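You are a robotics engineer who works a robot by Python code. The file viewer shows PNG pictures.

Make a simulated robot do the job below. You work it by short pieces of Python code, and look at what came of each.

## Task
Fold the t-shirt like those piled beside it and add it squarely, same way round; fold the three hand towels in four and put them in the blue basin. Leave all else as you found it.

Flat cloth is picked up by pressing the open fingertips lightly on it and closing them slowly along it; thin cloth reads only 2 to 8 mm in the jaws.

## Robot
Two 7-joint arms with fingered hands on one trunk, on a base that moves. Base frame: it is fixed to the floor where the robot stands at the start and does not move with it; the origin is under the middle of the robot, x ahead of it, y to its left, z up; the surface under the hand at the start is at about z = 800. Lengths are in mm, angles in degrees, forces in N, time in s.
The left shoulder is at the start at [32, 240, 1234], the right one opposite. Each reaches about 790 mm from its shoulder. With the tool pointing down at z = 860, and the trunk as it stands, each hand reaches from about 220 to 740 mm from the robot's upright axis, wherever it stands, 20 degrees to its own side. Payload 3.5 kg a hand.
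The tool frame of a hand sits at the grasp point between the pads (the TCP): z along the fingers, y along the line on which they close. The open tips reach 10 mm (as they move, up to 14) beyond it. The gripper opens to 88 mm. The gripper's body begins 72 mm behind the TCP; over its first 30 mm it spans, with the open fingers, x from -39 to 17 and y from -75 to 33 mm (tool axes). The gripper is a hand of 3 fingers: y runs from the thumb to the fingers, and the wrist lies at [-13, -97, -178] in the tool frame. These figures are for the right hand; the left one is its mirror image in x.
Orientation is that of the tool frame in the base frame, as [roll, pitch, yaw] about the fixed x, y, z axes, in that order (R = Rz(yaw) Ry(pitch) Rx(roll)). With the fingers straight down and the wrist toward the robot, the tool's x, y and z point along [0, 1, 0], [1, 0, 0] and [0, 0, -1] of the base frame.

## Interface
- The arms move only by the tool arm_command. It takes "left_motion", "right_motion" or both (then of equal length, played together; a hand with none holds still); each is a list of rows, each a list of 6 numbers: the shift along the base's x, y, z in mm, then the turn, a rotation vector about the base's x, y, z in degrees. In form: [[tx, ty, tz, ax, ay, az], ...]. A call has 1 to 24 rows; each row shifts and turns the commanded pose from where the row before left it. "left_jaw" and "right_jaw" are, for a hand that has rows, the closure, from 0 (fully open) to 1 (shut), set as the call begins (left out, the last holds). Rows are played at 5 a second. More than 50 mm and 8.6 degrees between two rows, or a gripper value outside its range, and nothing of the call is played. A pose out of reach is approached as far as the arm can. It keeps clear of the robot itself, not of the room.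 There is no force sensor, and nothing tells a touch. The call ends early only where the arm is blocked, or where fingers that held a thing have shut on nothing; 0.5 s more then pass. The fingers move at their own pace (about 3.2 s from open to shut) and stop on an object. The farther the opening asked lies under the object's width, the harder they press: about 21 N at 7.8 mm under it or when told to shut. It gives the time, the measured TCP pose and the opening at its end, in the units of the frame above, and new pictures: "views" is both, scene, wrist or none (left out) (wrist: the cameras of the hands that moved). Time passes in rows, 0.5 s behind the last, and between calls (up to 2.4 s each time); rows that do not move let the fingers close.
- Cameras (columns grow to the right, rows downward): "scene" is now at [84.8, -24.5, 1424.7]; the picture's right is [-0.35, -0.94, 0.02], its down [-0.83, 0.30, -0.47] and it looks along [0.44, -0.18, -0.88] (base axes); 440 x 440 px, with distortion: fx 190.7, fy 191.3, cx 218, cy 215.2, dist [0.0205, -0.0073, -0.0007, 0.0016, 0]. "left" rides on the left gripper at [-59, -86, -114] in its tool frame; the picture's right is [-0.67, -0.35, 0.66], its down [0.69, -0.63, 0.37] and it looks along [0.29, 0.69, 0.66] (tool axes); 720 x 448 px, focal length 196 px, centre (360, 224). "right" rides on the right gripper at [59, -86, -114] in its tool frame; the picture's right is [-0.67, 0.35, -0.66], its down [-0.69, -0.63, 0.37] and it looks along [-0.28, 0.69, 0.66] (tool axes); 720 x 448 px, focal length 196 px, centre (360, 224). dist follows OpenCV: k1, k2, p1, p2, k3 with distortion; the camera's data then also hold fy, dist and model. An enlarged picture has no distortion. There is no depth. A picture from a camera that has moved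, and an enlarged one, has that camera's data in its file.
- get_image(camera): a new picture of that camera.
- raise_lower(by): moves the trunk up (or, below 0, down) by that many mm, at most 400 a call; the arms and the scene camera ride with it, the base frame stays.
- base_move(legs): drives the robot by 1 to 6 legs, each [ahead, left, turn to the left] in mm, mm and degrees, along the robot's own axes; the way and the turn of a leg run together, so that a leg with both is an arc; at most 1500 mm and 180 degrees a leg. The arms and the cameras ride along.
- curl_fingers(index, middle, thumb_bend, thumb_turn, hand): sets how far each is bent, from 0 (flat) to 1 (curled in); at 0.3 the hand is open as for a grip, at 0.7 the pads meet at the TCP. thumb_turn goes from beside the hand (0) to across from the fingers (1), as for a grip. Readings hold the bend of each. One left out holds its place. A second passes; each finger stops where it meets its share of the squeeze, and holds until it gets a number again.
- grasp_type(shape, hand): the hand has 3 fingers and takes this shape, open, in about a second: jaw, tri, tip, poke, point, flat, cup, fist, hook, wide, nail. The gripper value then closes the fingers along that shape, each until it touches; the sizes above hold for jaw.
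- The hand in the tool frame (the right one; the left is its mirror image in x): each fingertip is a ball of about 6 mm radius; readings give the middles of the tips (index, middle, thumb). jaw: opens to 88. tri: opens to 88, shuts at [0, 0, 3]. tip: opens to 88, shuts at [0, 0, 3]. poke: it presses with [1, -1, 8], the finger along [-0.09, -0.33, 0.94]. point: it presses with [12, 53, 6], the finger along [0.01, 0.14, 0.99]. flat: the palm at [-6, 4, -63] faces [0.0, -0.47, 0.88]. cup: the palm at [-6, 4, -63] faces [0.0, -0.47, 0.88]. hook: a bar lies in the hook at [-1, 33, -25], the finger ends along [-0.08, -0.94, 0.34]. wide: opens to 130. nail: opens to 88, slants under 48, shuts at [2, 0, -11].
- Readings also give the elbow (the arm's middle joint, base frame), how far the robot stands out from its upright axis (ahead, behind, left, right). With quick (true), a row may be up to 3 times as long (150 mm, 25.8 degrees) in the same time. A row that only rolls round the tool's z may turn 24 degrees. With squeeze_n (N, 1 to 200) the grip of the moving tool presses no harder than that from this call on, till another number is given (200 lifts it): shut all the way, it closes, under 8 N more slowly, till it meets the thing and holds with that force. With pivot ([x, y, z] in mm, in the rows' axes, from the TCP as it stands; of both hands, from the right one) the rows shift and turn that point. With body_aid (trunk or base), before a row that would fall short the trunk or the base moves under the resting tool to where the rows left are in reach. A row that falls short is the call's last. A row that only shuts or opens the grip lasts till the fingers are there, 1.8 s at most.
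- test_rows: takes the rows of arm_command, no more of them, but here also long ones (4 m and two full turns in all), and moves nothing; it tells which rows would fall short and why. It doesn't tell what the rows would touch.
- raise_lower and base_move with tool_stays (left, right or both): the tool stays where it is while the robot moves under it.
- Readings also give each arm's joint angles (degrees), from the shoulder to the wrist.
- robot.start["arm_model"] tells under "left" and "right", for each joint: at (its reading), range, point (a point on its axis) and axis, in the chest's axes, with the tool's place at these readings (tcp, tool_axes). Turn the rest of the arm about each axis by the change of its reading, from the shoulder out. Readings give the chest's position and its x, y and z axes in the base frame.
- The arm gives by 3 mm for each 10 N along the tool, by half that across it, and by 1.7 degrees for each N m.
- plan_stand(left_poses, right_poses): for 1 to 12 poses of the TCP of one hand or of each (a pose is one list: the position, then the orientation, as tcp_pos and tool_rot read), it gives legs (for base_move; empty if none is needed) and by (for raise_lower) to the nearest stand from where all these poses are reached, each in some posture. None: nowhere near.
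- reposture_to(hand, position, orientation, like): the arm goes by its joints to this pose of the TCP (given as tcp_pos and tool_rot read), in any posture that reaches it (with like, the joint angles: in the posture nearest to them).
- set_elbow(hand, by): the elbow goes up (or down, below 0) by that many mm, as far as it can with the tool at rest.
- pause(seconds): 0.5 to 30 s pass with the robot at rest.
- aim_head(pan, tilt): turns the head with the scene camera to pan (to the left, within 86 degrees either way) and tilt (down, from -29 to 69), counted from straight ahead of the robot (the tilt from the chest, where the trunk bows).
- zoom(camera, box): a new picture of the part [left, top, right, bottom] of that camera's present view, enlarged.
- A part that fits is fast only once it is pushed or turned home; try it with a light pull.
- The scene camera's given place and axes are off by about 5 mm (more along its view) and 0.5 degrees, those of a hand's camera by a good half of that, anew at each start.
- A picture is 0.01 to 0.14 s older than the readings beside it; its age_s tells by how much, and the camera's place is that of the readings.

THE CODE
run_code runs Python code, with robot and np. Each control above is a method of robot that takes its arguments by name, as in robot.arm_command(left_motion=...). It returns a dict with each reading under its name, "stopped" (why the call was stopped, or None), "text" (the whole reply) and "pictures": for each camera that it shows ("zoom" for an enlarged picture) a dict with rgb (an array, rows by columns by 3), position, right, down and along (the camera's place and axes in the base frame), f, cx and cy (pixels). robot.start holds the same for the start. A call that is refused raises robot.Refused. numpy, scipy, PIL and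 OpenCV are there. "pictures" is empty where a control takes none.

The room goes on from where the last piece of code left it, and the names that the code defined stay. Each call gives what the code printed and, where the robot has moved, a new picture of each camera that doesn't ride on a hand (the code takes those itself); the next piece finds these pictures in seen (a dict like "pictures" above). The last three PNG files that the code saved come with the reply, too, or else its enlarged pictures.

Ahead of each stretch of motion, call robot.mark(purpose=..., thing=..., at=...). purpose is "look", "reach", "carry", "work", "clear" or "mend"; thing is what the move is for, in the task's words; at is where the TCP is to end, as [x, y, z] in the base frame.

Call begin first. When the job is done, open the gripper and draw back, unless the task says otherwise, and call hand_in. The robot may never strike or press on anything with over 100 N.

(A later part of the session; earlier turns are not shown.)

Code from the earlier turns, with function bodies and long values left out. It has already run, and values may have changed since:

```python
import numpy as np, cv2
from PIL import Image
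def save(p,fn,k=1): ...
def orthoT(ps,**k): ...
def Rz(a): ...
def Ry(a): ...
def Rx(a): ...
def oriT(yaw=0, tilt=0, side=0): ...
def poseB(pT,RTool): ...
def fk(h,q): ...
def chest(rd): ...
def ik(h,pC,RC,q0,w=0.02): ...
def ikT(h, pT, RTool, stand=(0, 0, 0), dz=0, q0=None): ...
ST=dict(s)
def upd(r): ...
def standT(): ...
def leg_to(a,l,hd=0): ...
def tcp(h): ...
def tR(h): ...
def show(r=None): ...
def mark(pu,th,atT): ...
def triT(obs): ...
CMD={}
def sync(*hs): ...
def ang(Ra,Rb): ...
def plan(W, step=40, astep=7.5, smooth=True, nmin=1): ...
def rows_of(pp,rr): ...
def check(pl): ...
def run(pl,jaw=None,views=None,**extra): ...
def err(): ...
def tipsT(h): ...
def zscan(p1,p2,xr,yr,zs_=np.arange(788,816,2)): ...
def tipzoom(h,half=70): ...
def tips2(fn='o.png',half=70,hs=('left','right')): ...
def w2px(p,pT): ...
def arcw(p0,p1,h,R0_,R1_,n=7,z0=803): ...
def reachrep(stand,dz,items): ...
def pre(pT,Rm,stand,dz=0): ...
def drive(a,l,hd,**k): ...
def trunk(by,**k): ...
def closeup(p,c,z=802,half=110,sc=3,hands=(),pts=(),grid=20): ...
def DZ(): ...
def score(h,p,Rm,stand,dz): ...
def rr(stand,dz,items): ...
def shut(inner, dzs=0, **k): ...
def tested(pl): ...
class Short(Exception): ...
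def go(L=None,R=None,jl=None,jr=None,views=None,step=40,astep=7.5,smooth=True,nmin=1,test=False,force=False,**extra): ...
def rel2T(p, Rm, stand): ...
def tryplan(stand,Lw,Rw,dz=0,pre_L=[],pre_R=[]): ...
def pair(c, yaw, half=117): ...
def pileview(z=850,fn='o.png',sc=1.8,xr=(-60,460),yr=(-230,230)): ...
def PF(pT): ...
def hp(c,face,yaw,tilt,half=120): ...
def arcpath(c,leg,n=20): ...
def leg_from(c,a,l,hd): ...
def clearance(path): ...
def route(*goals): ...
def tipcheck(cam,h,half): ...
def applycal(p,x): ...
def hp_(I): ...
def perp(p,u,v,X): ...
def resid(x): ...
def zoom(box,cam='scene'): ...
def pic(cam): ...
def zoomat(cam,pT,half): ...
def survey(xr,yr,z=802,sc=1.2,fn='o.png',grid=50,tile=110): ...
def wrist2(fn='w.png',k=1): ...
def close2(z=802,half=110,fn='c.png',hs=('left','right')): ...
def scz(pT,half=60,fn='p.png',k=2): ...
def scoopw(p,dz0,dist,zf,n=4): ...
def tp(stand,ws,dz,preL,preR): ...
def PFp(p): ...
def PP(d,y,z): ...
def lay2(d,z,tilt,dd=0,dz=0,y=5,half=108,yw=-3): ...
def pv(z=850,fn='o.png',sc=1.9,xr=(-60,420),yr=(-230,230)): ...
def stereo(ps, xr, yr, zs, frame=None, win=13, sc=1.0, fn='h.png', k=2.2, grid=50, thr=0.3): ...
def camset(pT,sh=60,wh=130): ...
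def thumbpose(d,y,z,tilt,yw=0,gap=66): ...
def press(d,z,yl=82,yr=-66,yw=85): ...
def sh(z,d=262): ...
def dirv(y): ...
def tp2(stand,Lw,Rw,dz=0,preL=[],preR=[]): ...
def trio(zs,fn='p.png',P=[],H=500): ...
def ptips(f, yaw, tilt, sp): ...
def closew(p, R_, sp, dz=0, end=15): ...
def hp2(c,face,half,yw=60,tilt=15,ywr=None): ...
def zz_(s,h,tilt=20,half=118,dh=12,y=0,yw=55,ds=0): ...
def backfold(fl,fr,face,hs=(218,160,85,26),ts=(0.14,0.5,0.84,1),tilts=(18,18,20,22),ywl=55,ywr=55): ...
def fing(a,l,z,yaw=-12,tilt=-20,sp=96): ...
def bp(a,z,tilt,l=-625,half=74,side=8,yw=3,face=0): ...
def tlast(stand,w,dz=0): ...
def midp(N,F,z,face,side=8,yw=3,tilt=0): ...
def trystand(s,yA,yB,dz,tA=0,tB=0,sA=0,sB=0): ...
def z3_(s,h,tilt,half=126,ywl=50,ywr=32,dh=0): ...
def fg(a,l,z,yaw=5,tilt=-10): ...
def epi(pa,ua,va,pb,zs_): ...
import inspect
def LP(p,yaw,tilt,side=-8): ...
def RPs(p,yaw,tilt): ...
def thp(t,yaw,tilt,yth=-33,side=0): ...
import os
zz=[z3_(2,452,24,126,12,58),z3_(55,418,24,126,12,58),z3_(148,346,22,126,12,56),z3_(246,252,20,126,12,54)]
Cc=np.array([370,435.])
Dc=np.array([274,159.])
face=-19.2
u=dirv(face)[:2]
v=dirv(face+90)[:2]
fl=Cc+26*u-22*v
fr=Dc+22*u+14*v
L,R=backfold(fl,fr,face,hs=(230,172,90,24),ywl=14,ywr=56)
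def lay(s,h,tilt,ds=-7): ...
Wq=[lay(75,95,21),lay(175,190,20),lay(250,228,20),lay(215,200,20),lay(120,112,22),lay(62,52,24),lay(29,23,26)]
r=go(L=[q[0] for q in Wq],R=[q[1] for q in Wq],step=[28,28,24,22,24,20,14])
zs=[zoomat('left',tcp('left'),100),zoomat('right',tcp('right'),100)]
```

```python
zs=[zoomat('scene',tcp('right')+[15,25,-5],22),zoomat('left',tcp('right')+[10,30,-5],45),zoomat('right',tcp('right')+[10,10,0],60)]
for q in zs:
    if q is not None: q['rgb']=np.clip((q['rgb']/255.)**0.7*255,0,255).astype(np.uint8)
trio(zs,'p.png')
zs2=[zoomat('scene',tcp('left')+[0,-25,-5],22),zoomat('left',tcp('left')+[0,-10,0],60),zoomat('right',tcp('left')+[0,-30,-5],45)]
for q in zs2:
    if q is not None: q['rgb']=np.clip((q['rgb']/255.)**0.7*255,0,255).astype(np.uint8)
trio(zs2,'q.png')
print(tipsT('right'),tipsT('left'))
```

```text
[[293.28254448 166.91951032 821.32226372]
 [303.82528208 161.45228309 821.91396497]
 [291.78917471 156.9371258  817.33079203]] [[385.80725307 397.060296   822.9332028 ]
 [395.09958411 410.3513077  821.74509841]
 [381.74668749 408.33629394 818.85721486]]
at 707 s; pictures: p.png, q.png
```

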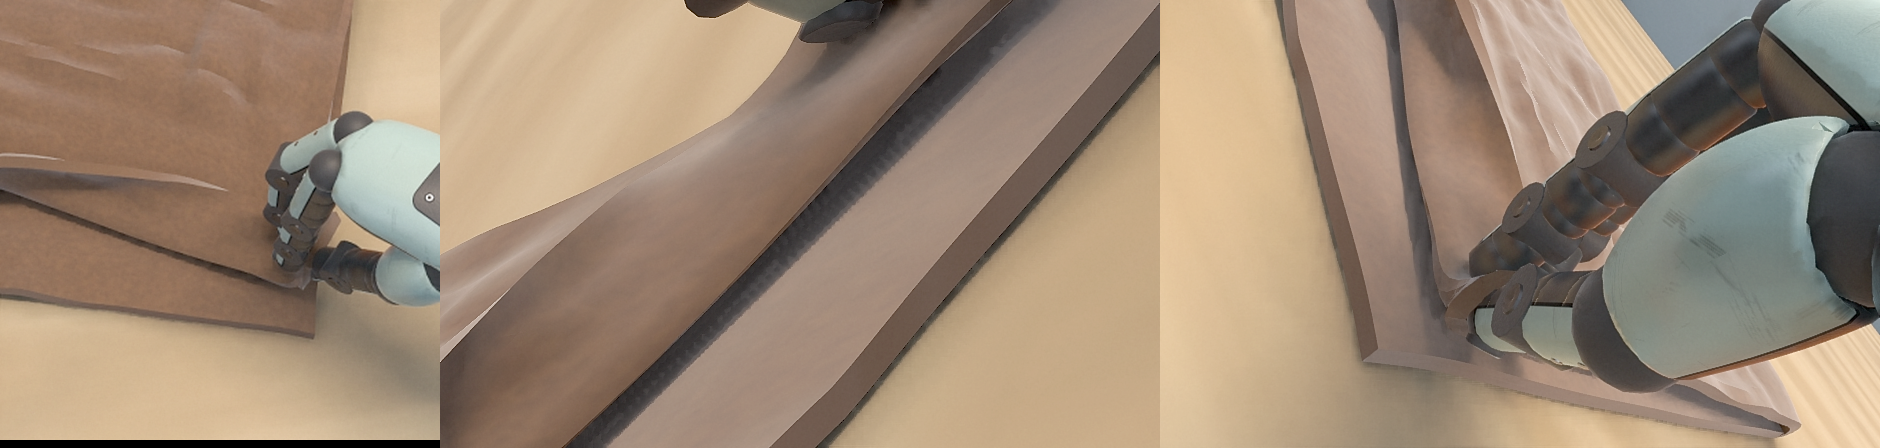

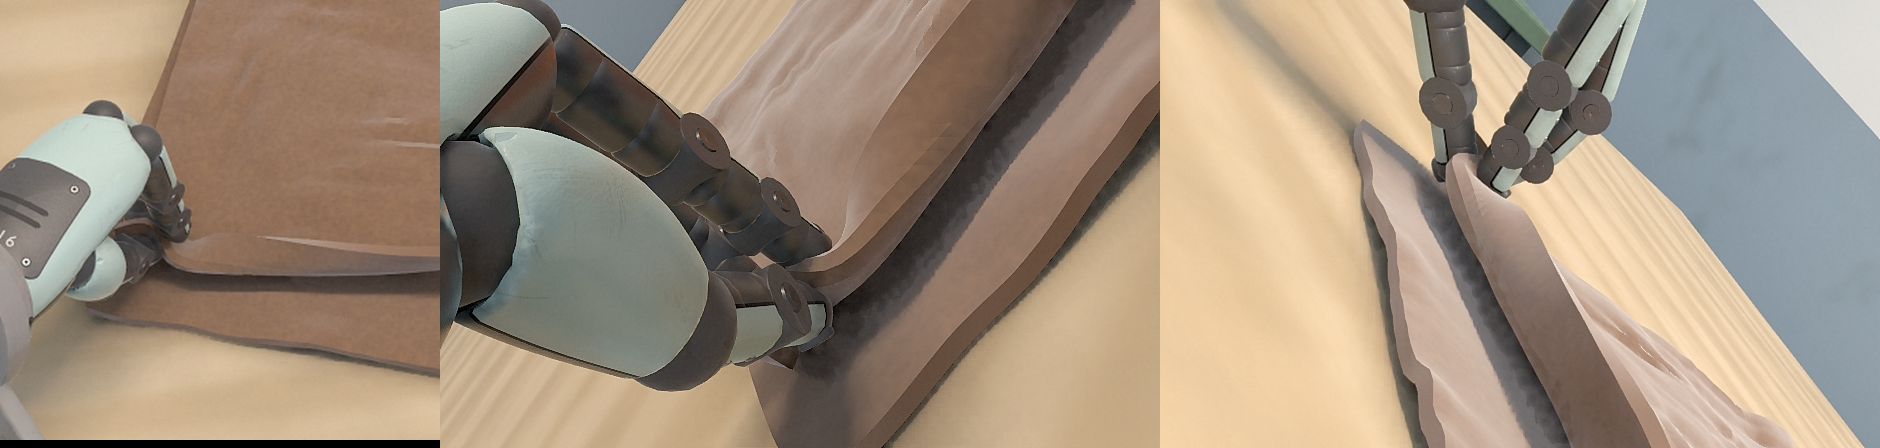

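```python
U3=np.r_[u,0];V3=np.r_[v,0]
pl_,Rl=CMD['left'];pr_,Rr=CMD['right']
r=go(L=[(pl_-U3*9+[0,0,-1],Rl)],R=[(pr_+U3*3,Rr)],nmin=2)
pl_,Rl=CMD['left'];pr_,Rr=CMD['right']
L=[(pl_+[0,0,7],Rl),(pl_+V3*12+[0,0,30],Rl),(pl_+V3*45+U3*5+[0,0,70],oriT(face-14,16))]
R=[(pr_+[0,0,7],Rr),(pr_-V3*10+[0,0,34],Rr),(pr_-V3*45+U3*5+[0,0,72],oriT(face+50,18))]
mark('clear','brown hand towel',L[-1][0])
r=go(L=L,R=R,jl=0.45,jr=0.45,step=[2,12,25])
print(ST['left_finger_gap'],ST['right_finger_gap'],r['stopped'])
ps=survey((180,680),(20,560),z=806,sc=1.6)
zs=[zoomat('left',[360,380,810],130),zoomat('right',[300,190,810],130)]
trio(zs,'p.png')
```

```text
48.8 47.7 None
at 711 s; pictures: scene, o.png, p.png
```

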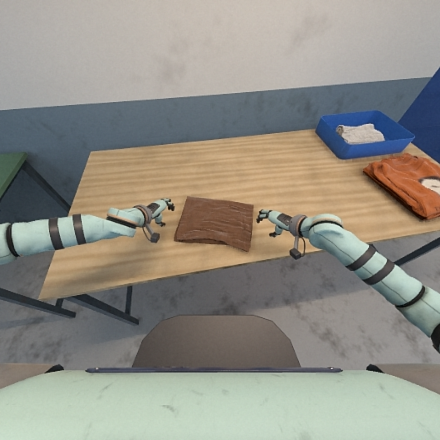

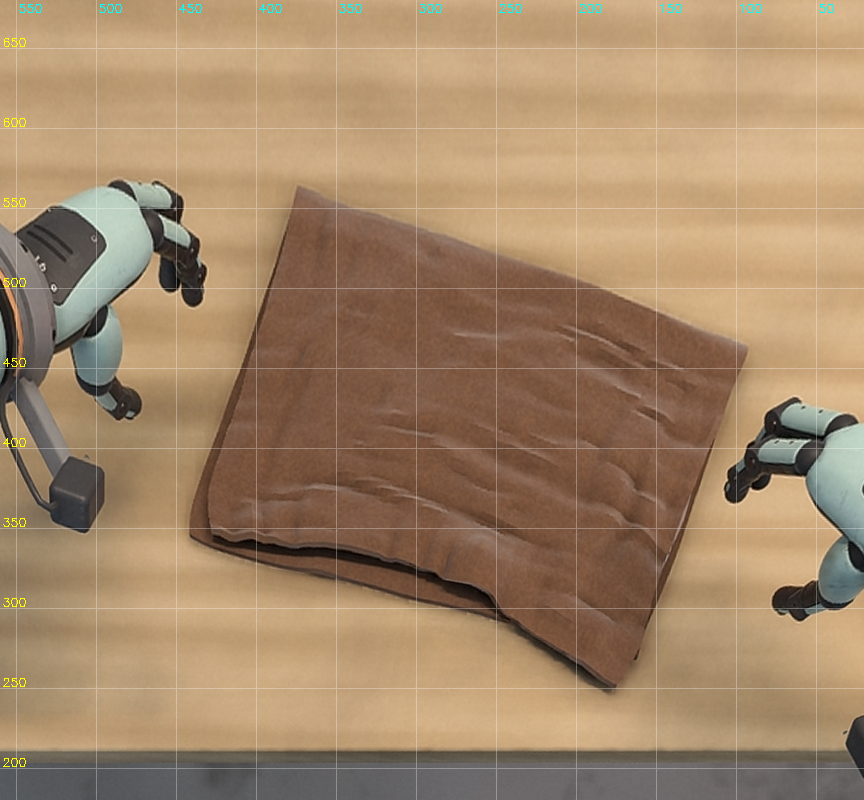

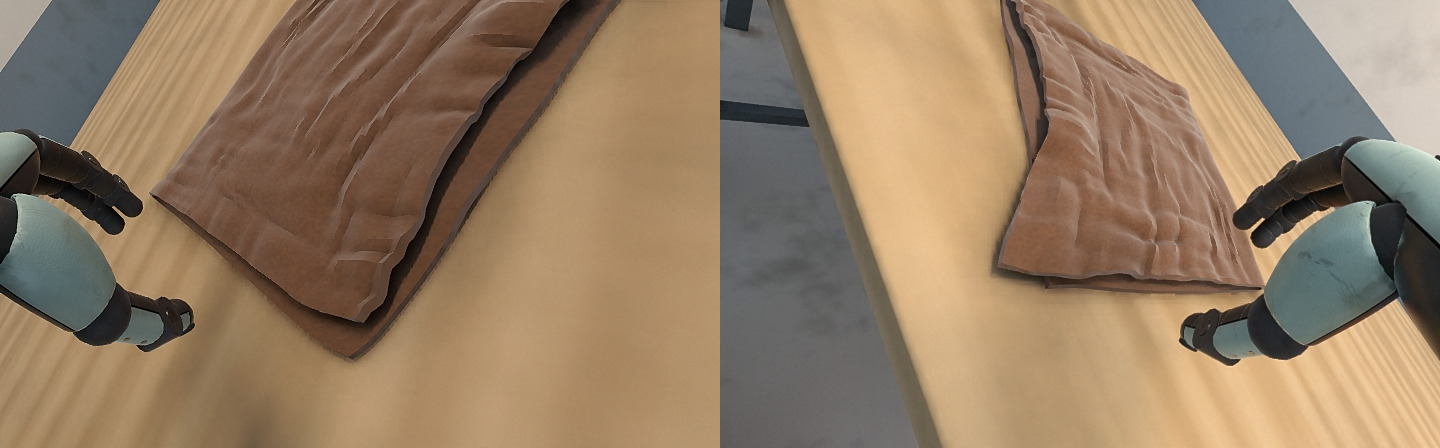

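```python
Om=np.array([322,300.]);Fm=np.array([513.5,233.5]);uu=(Fm-Om)/np.linalg.norm(Fm-Om);F2=np.degrees(np.arctan2(uu[1],uu[0]))+90
vv=dirv(F2)[:2]
N=Om+31*uu-12*vv;Fp=Fm-24*uu-12*vv
print(F2,N,Fp,np.linalg.norm(N-Fp))
S2=(-12,-66,55)
print(route(S2),route((-90,120,25),S2))
hl,hr=midp(N,Fp,875,F2)
eL=pre(hl[0],hl[1],S2,-125-DZ());eR=pre(hr[0],hr[1],S2,-125-DZ())
print(eL[0],eR[0])
go(L=[eL],R=[eR],test=True);
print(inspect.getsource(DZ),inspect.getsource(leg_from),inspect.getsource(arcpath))
```

```text
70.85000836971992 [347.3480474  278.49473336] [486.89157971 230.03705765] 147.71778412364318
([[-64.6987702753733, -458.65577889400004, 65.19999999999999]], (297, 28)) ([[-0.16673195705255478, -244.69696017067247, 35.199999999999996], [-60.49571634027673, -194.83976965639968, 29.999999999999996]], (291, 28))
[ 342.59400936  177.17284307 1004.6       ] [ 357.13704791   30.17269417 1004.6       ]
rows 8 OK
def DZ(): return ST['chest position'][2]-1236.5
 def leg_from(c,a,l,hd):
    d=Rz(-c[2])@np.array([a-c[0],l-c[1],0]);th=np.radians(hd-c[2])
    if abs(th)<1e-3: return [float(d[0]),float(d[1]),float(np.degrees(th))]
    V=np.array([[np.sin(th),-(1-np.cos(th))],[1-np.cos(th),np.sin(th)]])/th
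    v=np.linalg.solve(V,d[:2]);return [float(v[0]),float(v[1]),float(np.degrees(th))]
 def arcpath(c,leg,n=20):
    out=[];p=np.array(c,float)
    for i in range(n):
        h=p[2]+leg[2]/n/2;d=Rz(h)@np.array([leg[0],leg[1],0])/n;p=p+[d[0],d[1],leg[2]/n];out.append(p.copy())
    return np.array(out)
at 711 s; pictures: scene
```

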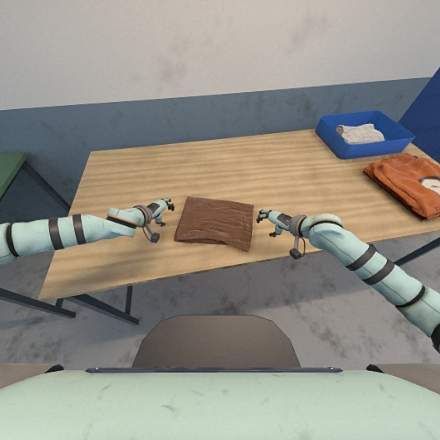

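```python
S2=(-22,-66,55)
eL=pre(hl[0],hl[1],S2,-125-DZ());eR=pre(hr[0],hr[1],S2,-125-DZ())
mark('reach','brown hand towel',np.r_[N,813.5])
mL=(CMD['left'][0]*0.7+eL[0]*0.3+[0,0,40],None);mR=(CMD['right'][0]*0.7+eR[0]*0.3+[0,0,40],None)
r=go(L=[eL],R=[eR],jl=0.42,jr=0.42)
legs,cl=route(S2);print(cl)
r=upd(robot.base_move(legs=legs));sync();print(r['stopped'],standT())
r=trunk(-125-DZ());print(DZ(),tcp('left'),tcp('right'))
ps=survey((200,640),(40,500),z=808,sc=1.8)
```

```text
(297, 38)
None [-23.34391308 -67.29607509  54.1       ]
-128.20000000000005 [352.46748998 268.74880187 878.5       ] [492.34221858 217.5671616  876.7       ]
at 719 s; pictures: scene, o.png
```

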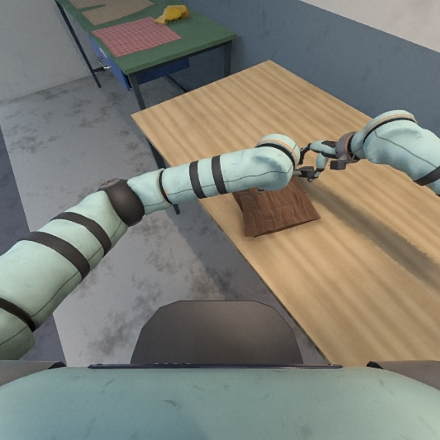

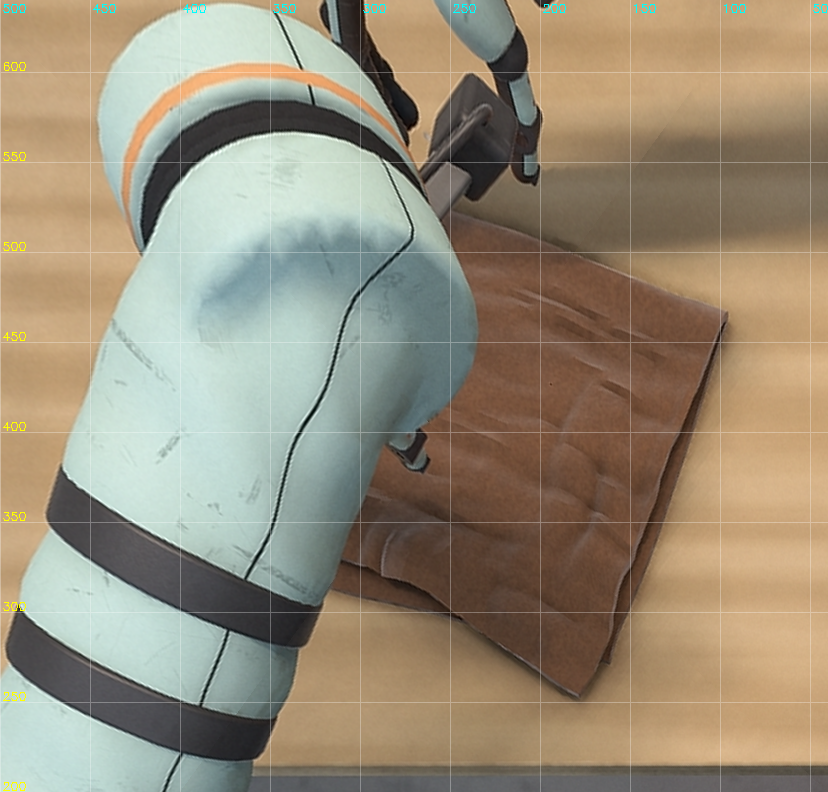

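```python
pl=pic('left');pr=pic('right')
orthoT([pl],xr=(220,600),yr=(60,480),z=808,sc=1.7,grid=50,fn='a.png')
orthoT([pr],xr=(220,600),yr=(60,480),z=808,sc=1.7,grid=50,fn='b.png')
Image.fromarray(np.hstack([np.array(Image.open(f).convert('RGB')) for f in('a.png','b.png')])).save('c.png')
os.remove('a.png');os.remove('b.png')
gl,gr=midp(N,Fp,813.5,F2)
go(L=[gl],R=[gr],test=True);
```

```text
rows 2 OK
at 719 s; pictures: scene, c.png
```

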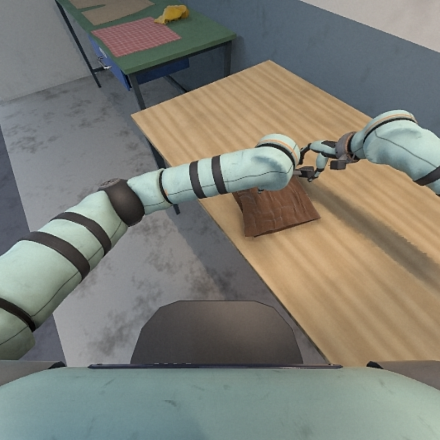

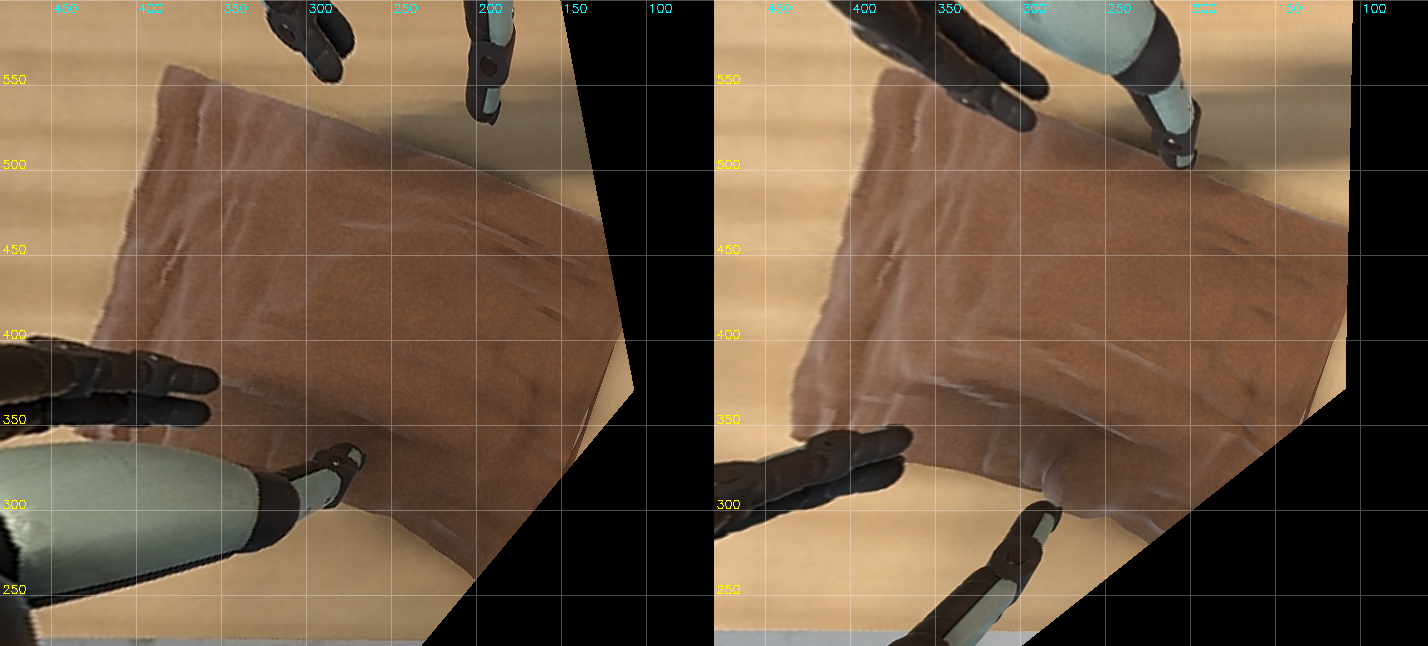

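```python
N2=N+[0,5];F2p=Fp+[0,5]
gl,gr=midp(N2,F2p,813.2,F2);ul,ur=midp(N2,F2p,830,F2)
mark('reach','brown hand towel',gl[0])
r=go(L=[ul,gl],R=[ur,gr],step=[28,9])
print(tcp('left'),tcp('right'),tipsT('left'),tipsT('right'))
r=shut({'left':0,'right':0})
print(ST['left_finger_gap'],ST['right_finger_gap'],r['stopped'],tcp('left'),tcp('right'))
zs=[zoomat('left',tcp('left'),100),zoomat('right',tcp('right'),100)]
trio(zs,'p.png')
```

```text
[347.90877279 283.82023503 814.9       ] [486.79186006 235.47172863 815.        ] [[364.65270905 310.70080454 811.55402004]
 [352.12345473 316.67266671 810.92580964]
 [336.71284845 253.62001167 812.61575242]] [[490.29554268 266.2272628  812.82713885]
 [503.19910816 262.18769454 811.28121323]
 [477.38431081 204.48634203 811.90583859]]
3.7 2.6 None [348.51958452 283.6281178  814.5       ] [486.80711505 235.15586903 814.4       ]
at 725 s; pictures: scene, p.png
```

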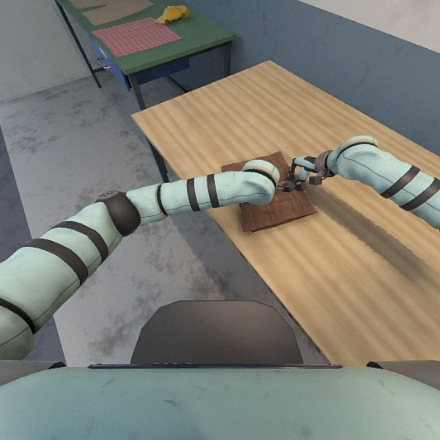

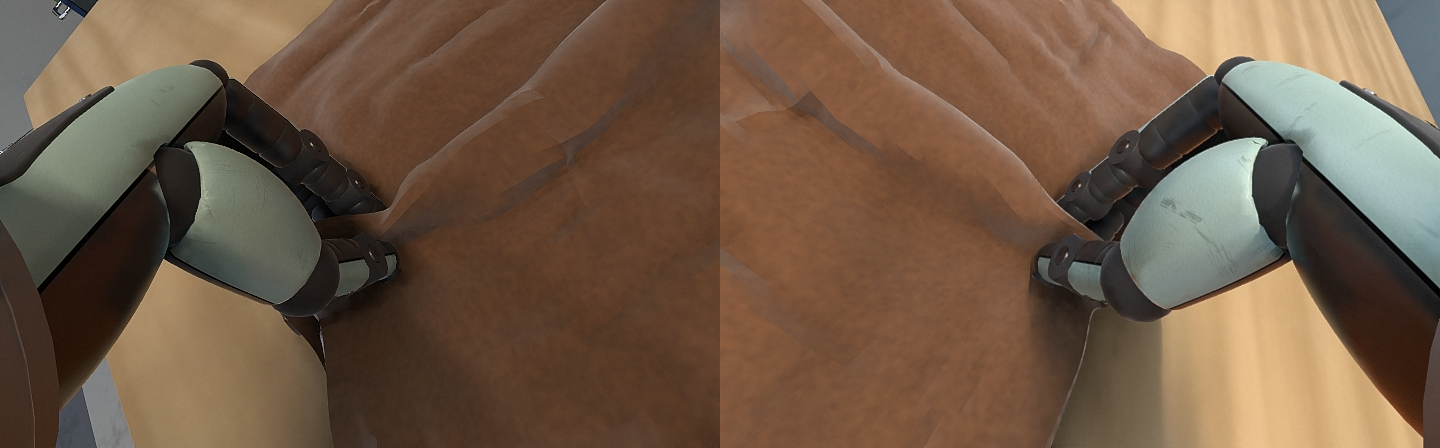

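```python
a1,b1=midp(N2,F2p,835,F2);a2,b2=midp(N2,F2p,900,F2)
mark('work','brown hand towel',a2[0])
r=go(L=[a1,a2],R=[b1,b2],step=[8,16])
print(ST['left_finger_gap'],ST['right_finger_gap'],r['stopped'])
z=zoomat('scene',[410,260,850],70)
zs=[z,zoomat('left',tcp('left')-[0,0,30],150),zoomat('right',tcp('right')-[0,0,30],150)]
trio(zs,'p.png')
```

```text
3.0 2.6 None
at 727 s; pictures: scene, p.png
```

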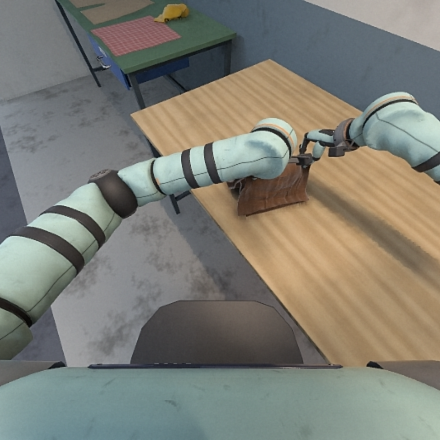

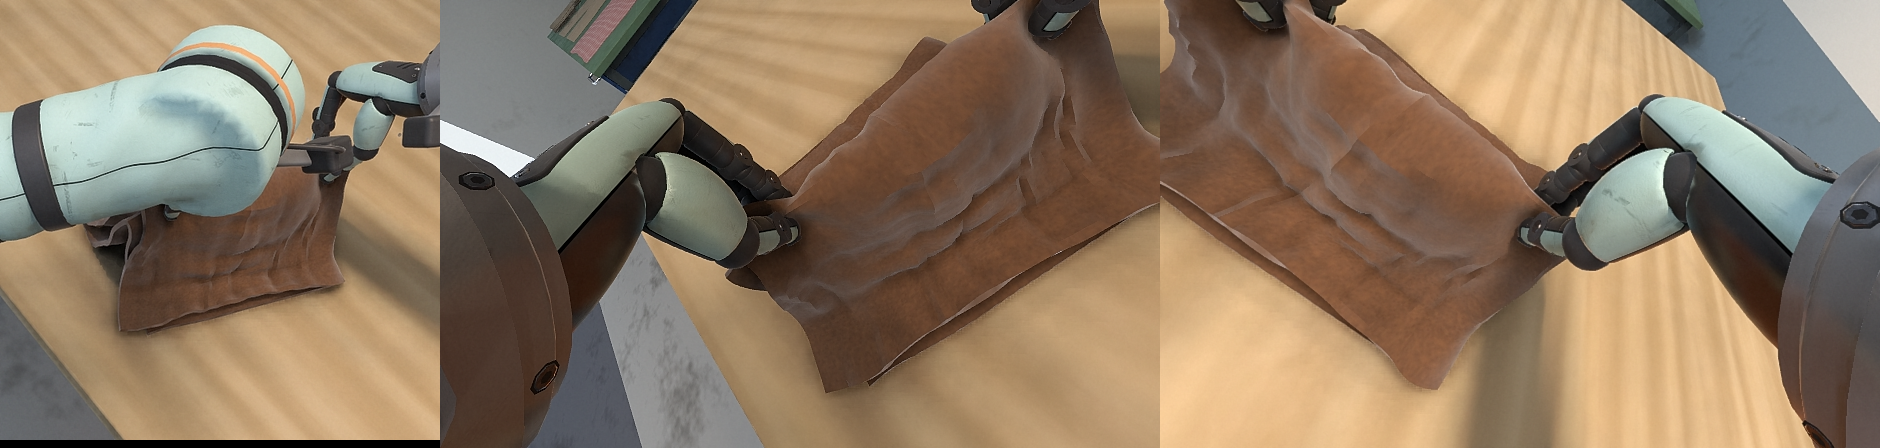

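```python
z=zoomat('scene',[315,295,865],22);z['rgb']=np.clip((z['rgb']/255.)**0.65*255,0,255).astype(np.uint8);save(z,'s.png',2)
zl=zoomat('left',[320,290,880],50);zl['rgb']=np.clip((zl['rgb']/255.)**0.65*255,0,255).astype(np.uint8);save(zl,'p.png',1.3)
```

```text
at 727 s; pictures: s.png, p.png
```

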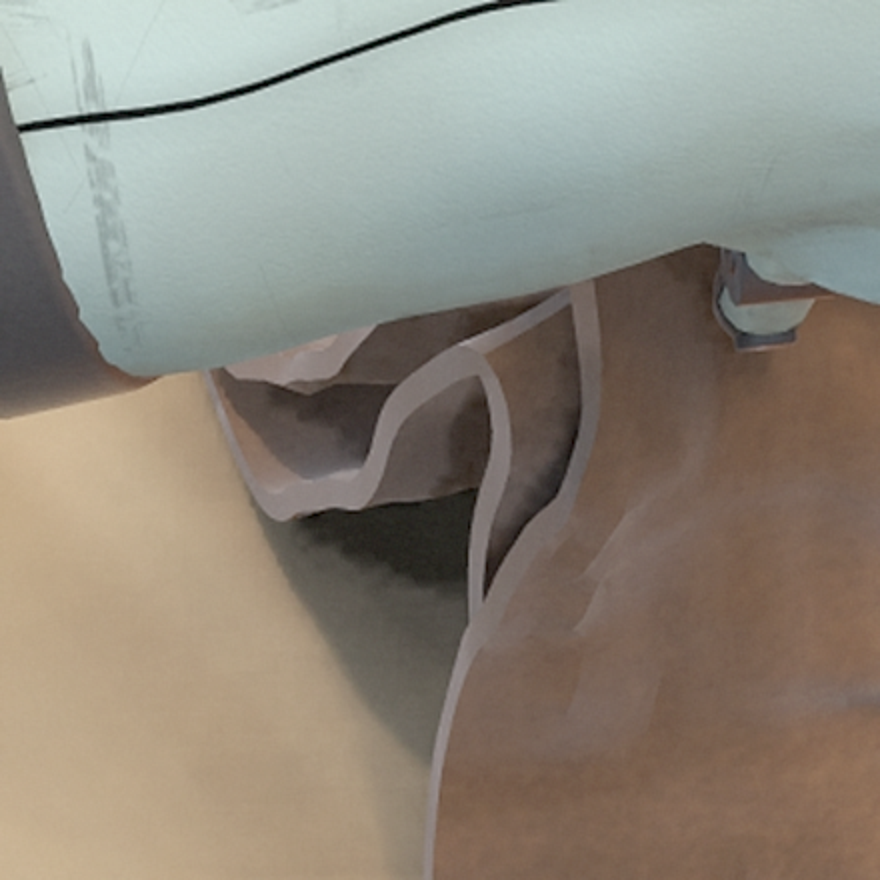

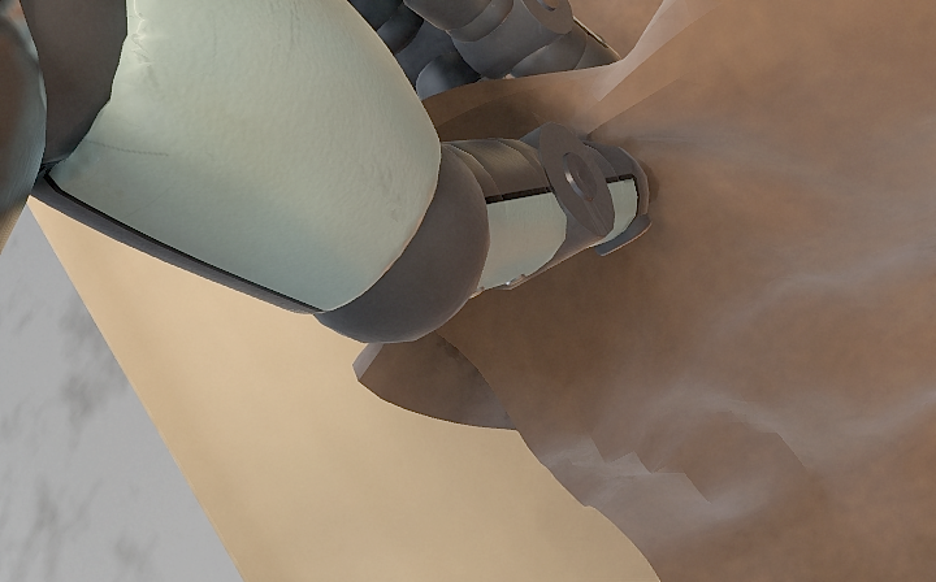

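```python
S=(6,-582,0)
hf=np.linalg.norm(N2-F2p)/2;print(hf,DZ())
a3,b3=midp(N2,F2p,1000,F2)
q=bp(520,1180,15,l=-600,half=hf)
eL=pre(q[0][0],q[0][1],S);eR=pre(q[1][0],q[1][1],S);print(eL[0],eR[0])
mark('carry','brown hand towel',[850,-628,900])
go(L=[a3,eL],R=[b3,eR],step=[20,26],test=True)
r=go(L=[a3,eL],R=[b3,eR],step=[20,26])
print(ST['left_finger_gap'],ST['right_finger_gap'],r['stopped'])
c=(tcp('left')+tcp('right'))/2
z=zoomat('scene',c-[0,0,70],80)
zs=[z,zoomat('left',c-[0,0,60],220),zoomat('right',c-[0,0,60],220)]
trio(zs,'p.png')
print(route((-45,-330,18),S))
```

```text
73.85889206182159 -129.29999999999995
[ 232.60172997  382.06297297 1180.        ] [ 352.25928615  295.44534776 1180.        ]
rows 15 OK
1.9 2.2 None
([[-174.9679489108221, -203.31465280838586, -36.1], [10.99578277125972, -257.9350269928452, -18.0]], (36, 28))
at 731 s; pictures: scene, p.png
```

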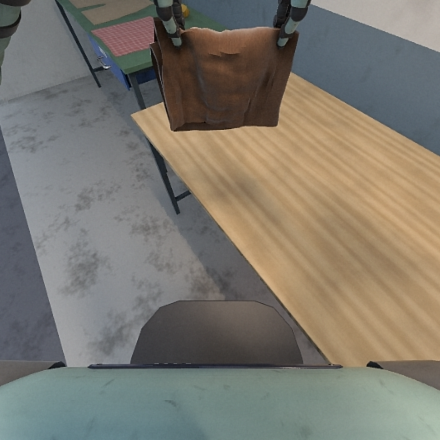

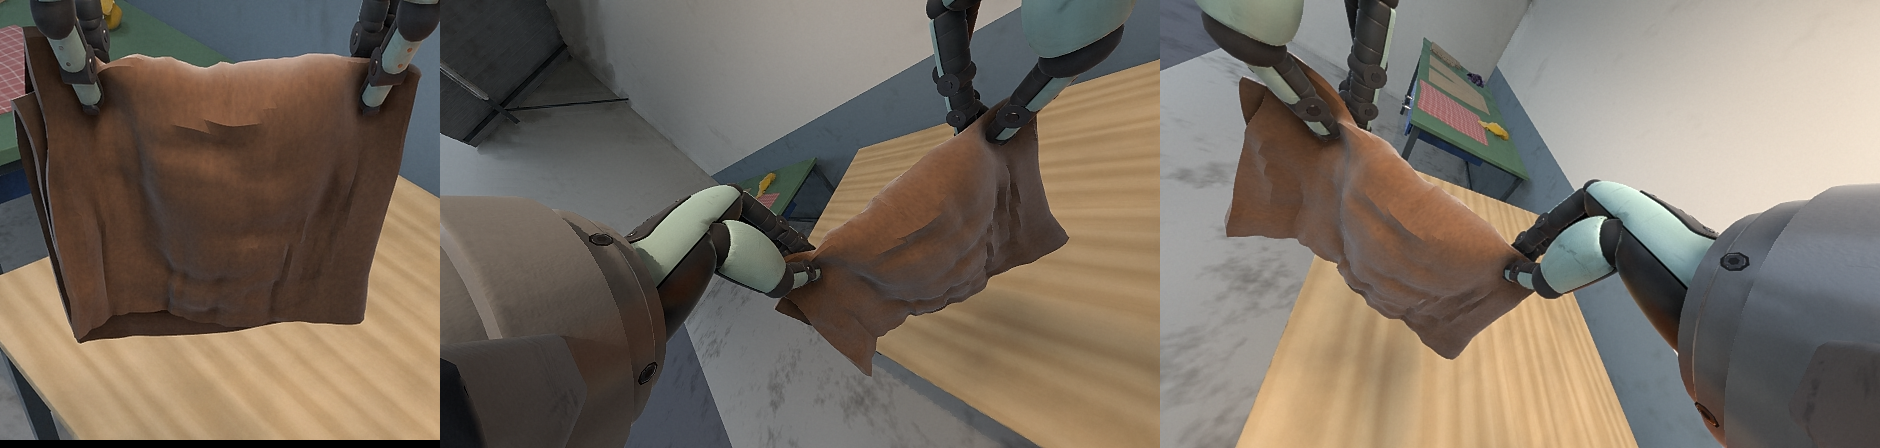

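```python
legs,cl=route((-45,-330,18),S);print(cl)
r=upd(robot.base_move(legs=legs));sync();print(r['stopped'],standT())
r=trunk(-207-DZ());print(DZ(),tcp('left'),tcp('right'),ST['left_finger_gap'],ST['right_finger_gap'])
c=(tcp('left')+tcp('right'))/2
z=zoomat('scene',c-[0,0,70],90)
zs=[z,zoomat('left',c-[0,0,60],220),zoomat('right',c-[0,0,60],220)]
trio(zs,'p.png')
```

```text
(36, 28)
None [   5.8477313  -573.39018481    0.6       ]
-216.70000000000005 [ 514.64850667 -516.33397582 1101.2       ] [ 516.18599952 -663.54034836 1101.6       ] 0.7 2.2
at 739 s; pictures: scene, p.png
```

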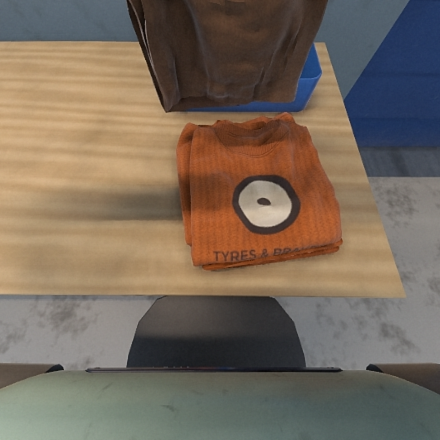

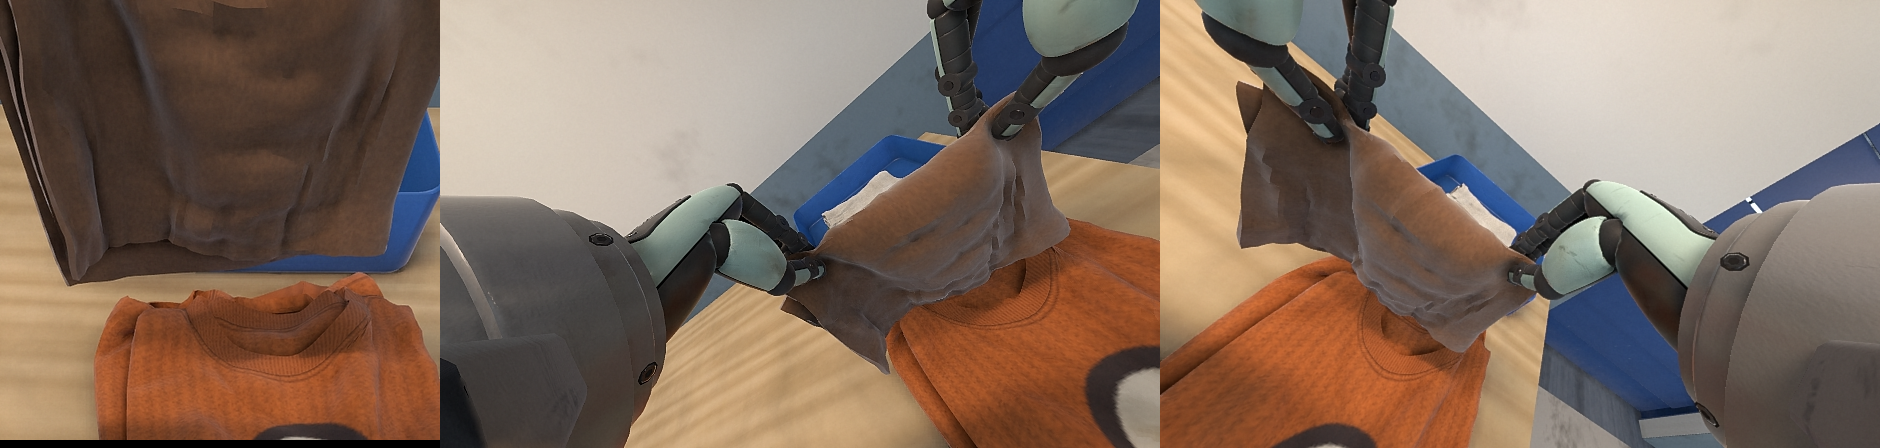

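```python
path=[(620,1114,18),(725,1110,22),(738,1052,22),(733,1007,21),(739,987,21),(778,972,22),(820,940,23),(850,902,25)]
Wq=[bp(a,z_,t,l=-629,half=hf) for a,z_,t in path]
Wq[0]=bp(620,1110,18,l=-612,half=hf)
mark('carry','brown hand towel',Wq[-1][0][0])
go(L=[q[0] for q in Wq],R=[q[1] for q in Wq],step=22,test=True)
r=go(L=[q[0] for q in Wq[:4]],R=[q[1] for q in Wq[:4]],step=[30,28,22,18])
print(ST['left_finger_gap'],ST['right_finger_gap'],r['stopped'],tcp('left'),tcp('right'))
c=(tcp('left')+tcp('right'))/2
z=zoomat('scene',c-[0,0,70],60)
zs=[z,zoomat('left',c-[0,0,80],220),zoomat('right',c-[0,0,80],220)]
trio(zs,'p.png')
```

```text
rows 22 OK
0.4 1.9 None [ 734.98100995 -555.9364757  1004.8       ] [ 735.30082939 -704.15144699 1004.9       ]
at 743 s; pictures: scene, p.png
```

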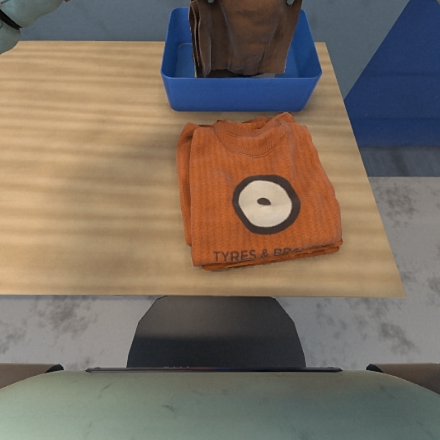

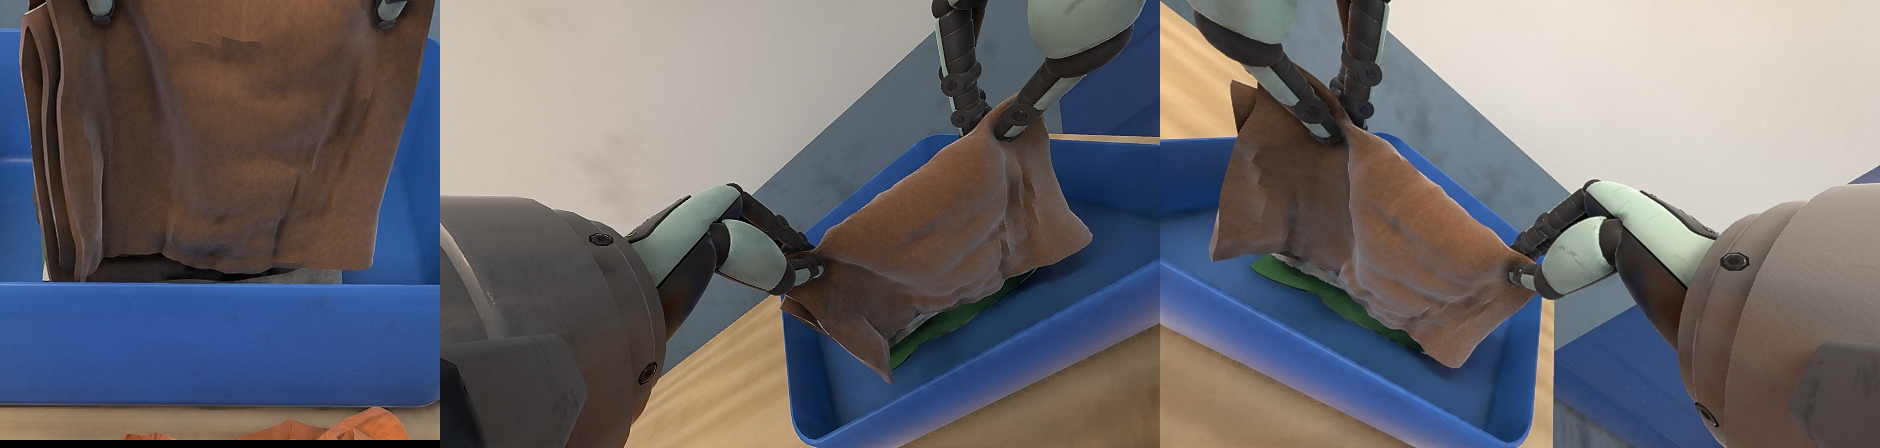

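```python
r=go(L=[q[0] for q in Wq[4:]],R=[q[1] for q in Wq[4:]],step=16)
print(ST['left_finger_gap'],ST['right_finger_gap'],r['stopped'],tcp('left'),tcp('right'))
c=(tcp('left')+tcp('right'))/2
z=zoomat('scene',c-[40,0,0],50)
zs=[z,zoomat('left',c-[40,0,20],220),zoomat('right',c-[40,0,20],220)]
trio(zs,'p.png')
```

```text
0.4 1.9 None [ 852.73446254 -556.16971905  900.4       ] [ 851.58912384 -704.20217563  899.9       ]
at 746 s; pictures: scene, p.png
```

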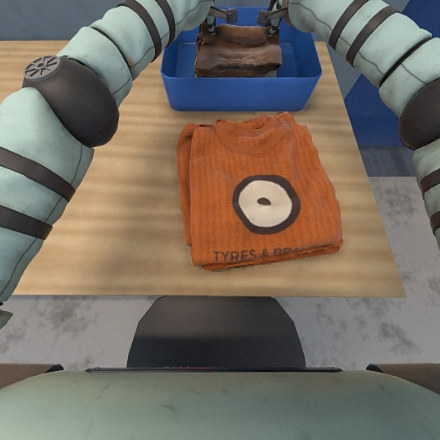

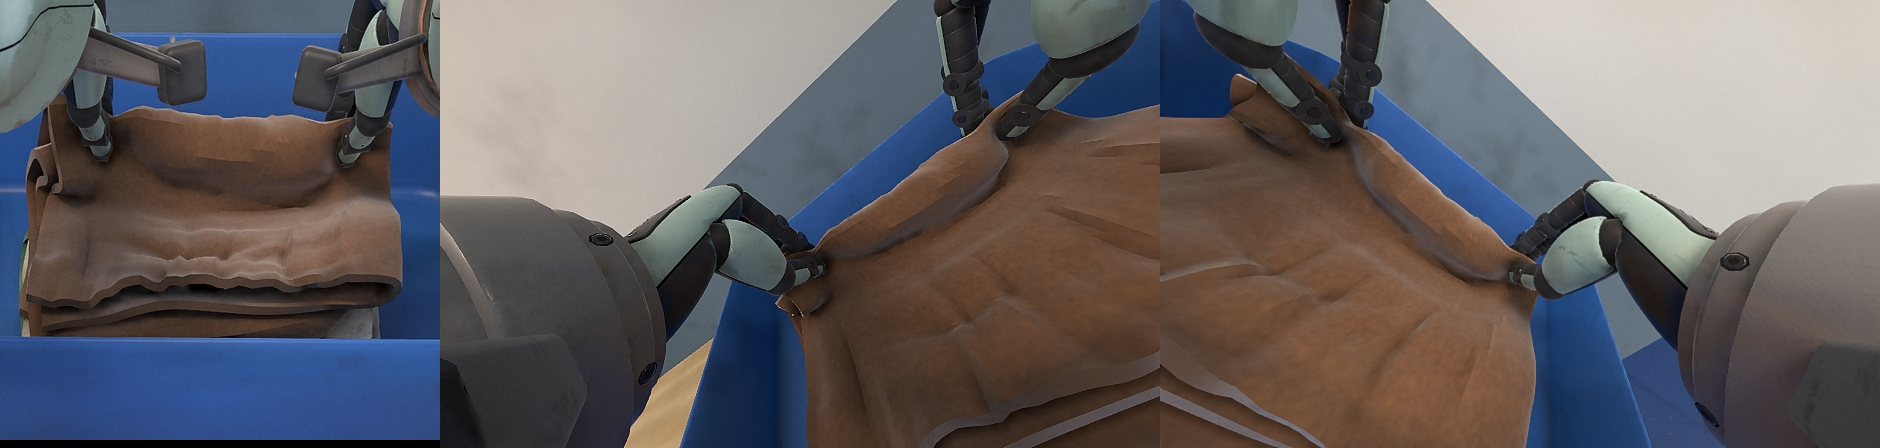

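```python
q0=bp(862,897,24,l=-629,half=hf)
r=go(L=[q0[0]],R=[q0[1]],nmin=2)
rel=[(868,897,26),(877,903,30),(860,944,26),(795,1007,8)]
Wr=[bp(a,z_,t,l=-629,half=hf+(0,0,4,20)[i]) for i,(a,z_,t) in enumerate(rel)]
mark('clear','brown hand towel',Wr[-1][0][0])
go(L=[q[0] for q in Wr],R=[q[1] for q in Wr],step=[2,3,18,30],test=True)
r=go(L=[q[0] for q in Wr],R=[q[1] for q in Wr],jl=0.55,jr=0.55,step=[2,3,18,30])
print(ST['left_finger_gap'],ST['right_finger_gap'],r['stopped'],tcp('left'),tcp('right'))
c=np.array([820,-625,870.])
z=zoomat('scene',c,50)
zs=[z,zoomat('left',c,170),zoomat('right',c,170)]
trio(zs,'p.png')
```

```text
Traceback (most recent call last):
  File "code281", line 2, in <module>
    r=go(L=[q0[0]],R=[q0[1]],nmin=2)
  File "code43", line 18, in go
    if not ok and not force: raise Short(t)
                             ^^^^^^^^^^^^^^
Short: left hand would fall short: row 1, 2 (row 1: the arm is stretched; short by 5.0 mm and 0.0 degrees; the last pose is in reach with the trunk moved by -50.0 mm; with body_aid the robot looks for a place from which the rows are in reach)
left fingertips at the last pose, as now bent (base frame): [[605.0, -838.0, 893.0], [611.0, -824.0, 894.0], [592.0, -832.0, 888.0]]
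right fingertips at the last pose, as now bent (base frame): [[554.0, -964.0, 893.0], [554.0, -979.0, 893.0], [540.0, -968.0, 887.0]]
at 746 s; pictures: scene
```

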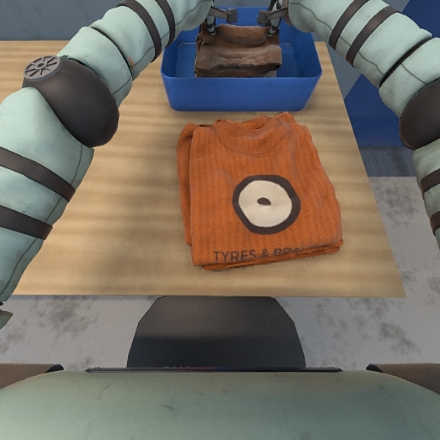

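```python
q0=bp(859,897,28,l=-629,half=hf)
rel=[(865,898,30),(873,905,34),(856,946,28),(795,1007,10)]
Wr=[bp(a,z_,t,l=-629,half=hf+(0,0,4,20)[i]) for i,(a,z_,t) in enumerate(rel)]
pl=plan({'left':[q0[0]]+[q[0] for q in Wr],'right':[q0[1]]+[q[1] for q in Wr]},[4,2,3,18,30]);ok,t=tested(pl);print(ok,t[:250])
if ok:
    r=go(L=[q0[0]],R=[q0[1]],nmin=2)
    mark('clear','brown hand towel',Wr[-1][0][0])
    r=go(L=[q[0] for q in Wr],R=[q[1] for q in Wr],jl=0.55,jr=0.55,step=[2,3,18,30])
    print(ST['left_finger_gap'],ST['right_finger_gap'],r['stopped'],tcp('left'),tcp('right'))
    c=np.array([820,-625,870.])
    z=zoomat('scene',c,50)
    zs=[z,zoomat('left',c,170),zoomat('right',c,170)]
    trio(zs,'p.png')
```

```text
False left hand would fall short: row 4, 7 (row 4: the arm is stretched; short by 4.0 mm and 1.0 degrees; another posture of the arm reaches the last pose; with body_aid the robot looks for a place from which the rows are in reach)
left fingertips at the l
at 746 s; pictures: scene
```

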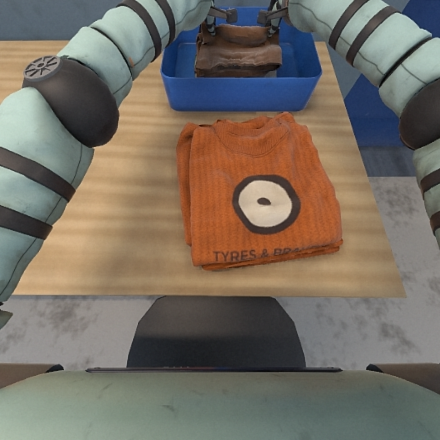

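```python
for d in (4,7,10):
    q0=bp(858-d/2,897,28,l=-628,half=hf)
    rel=[(865-d,898,30),(873-d,905,34),(856-d,946,28),(790,1007,10)]
    Wr=[bp(a,z_,t,l=-628,half=hf+(0,0,4,20)[i]) for i,(a,z_,t) in enumerate(rel)]
    pl=plan({'left':[q0[0]]+[q[0] for q in Wr],'right':[q0[1]]+[q[1] for q in Wr]},[4,2,3,18,30]);ok,t=tested(pl);print(d,ok,t[:120])
    if ok: break
if ok:
    r=go(L=[q0[0]],R=[q0[1]],nmin=1)
    mark('clear','brown hand towel',Wr[-1][0][0])
    r=go(L=[q[0] for q in Wr],R=[q[1] for q in Wr],jl=0.55,jr=0.55,step=[2,3,18,30])
    print(ST['left_finger_gap'],ST['right_finger_gap'],r['stopped'],tcp('left'),tcp('right'))
    c=np.array([820,-625,870.])
    z=zoomat('scene',c,50)
    zs=[z,zoomat('left',c,170),zoomat('right',c,170)]
    trio(zs,'p.png')
```

```text
4 True every row is in reach
left fingertips at the last pose, as now bent (base frame): [[545.0, -792.0, 1003.0], [551.0, -778
39.6 40.0 None [ 791.8358044  -535.49283737 1005.5       ] [ 791.57743585 -722.86704383 1004.5       ]
at 751 s; pictures: scene, p.png
```

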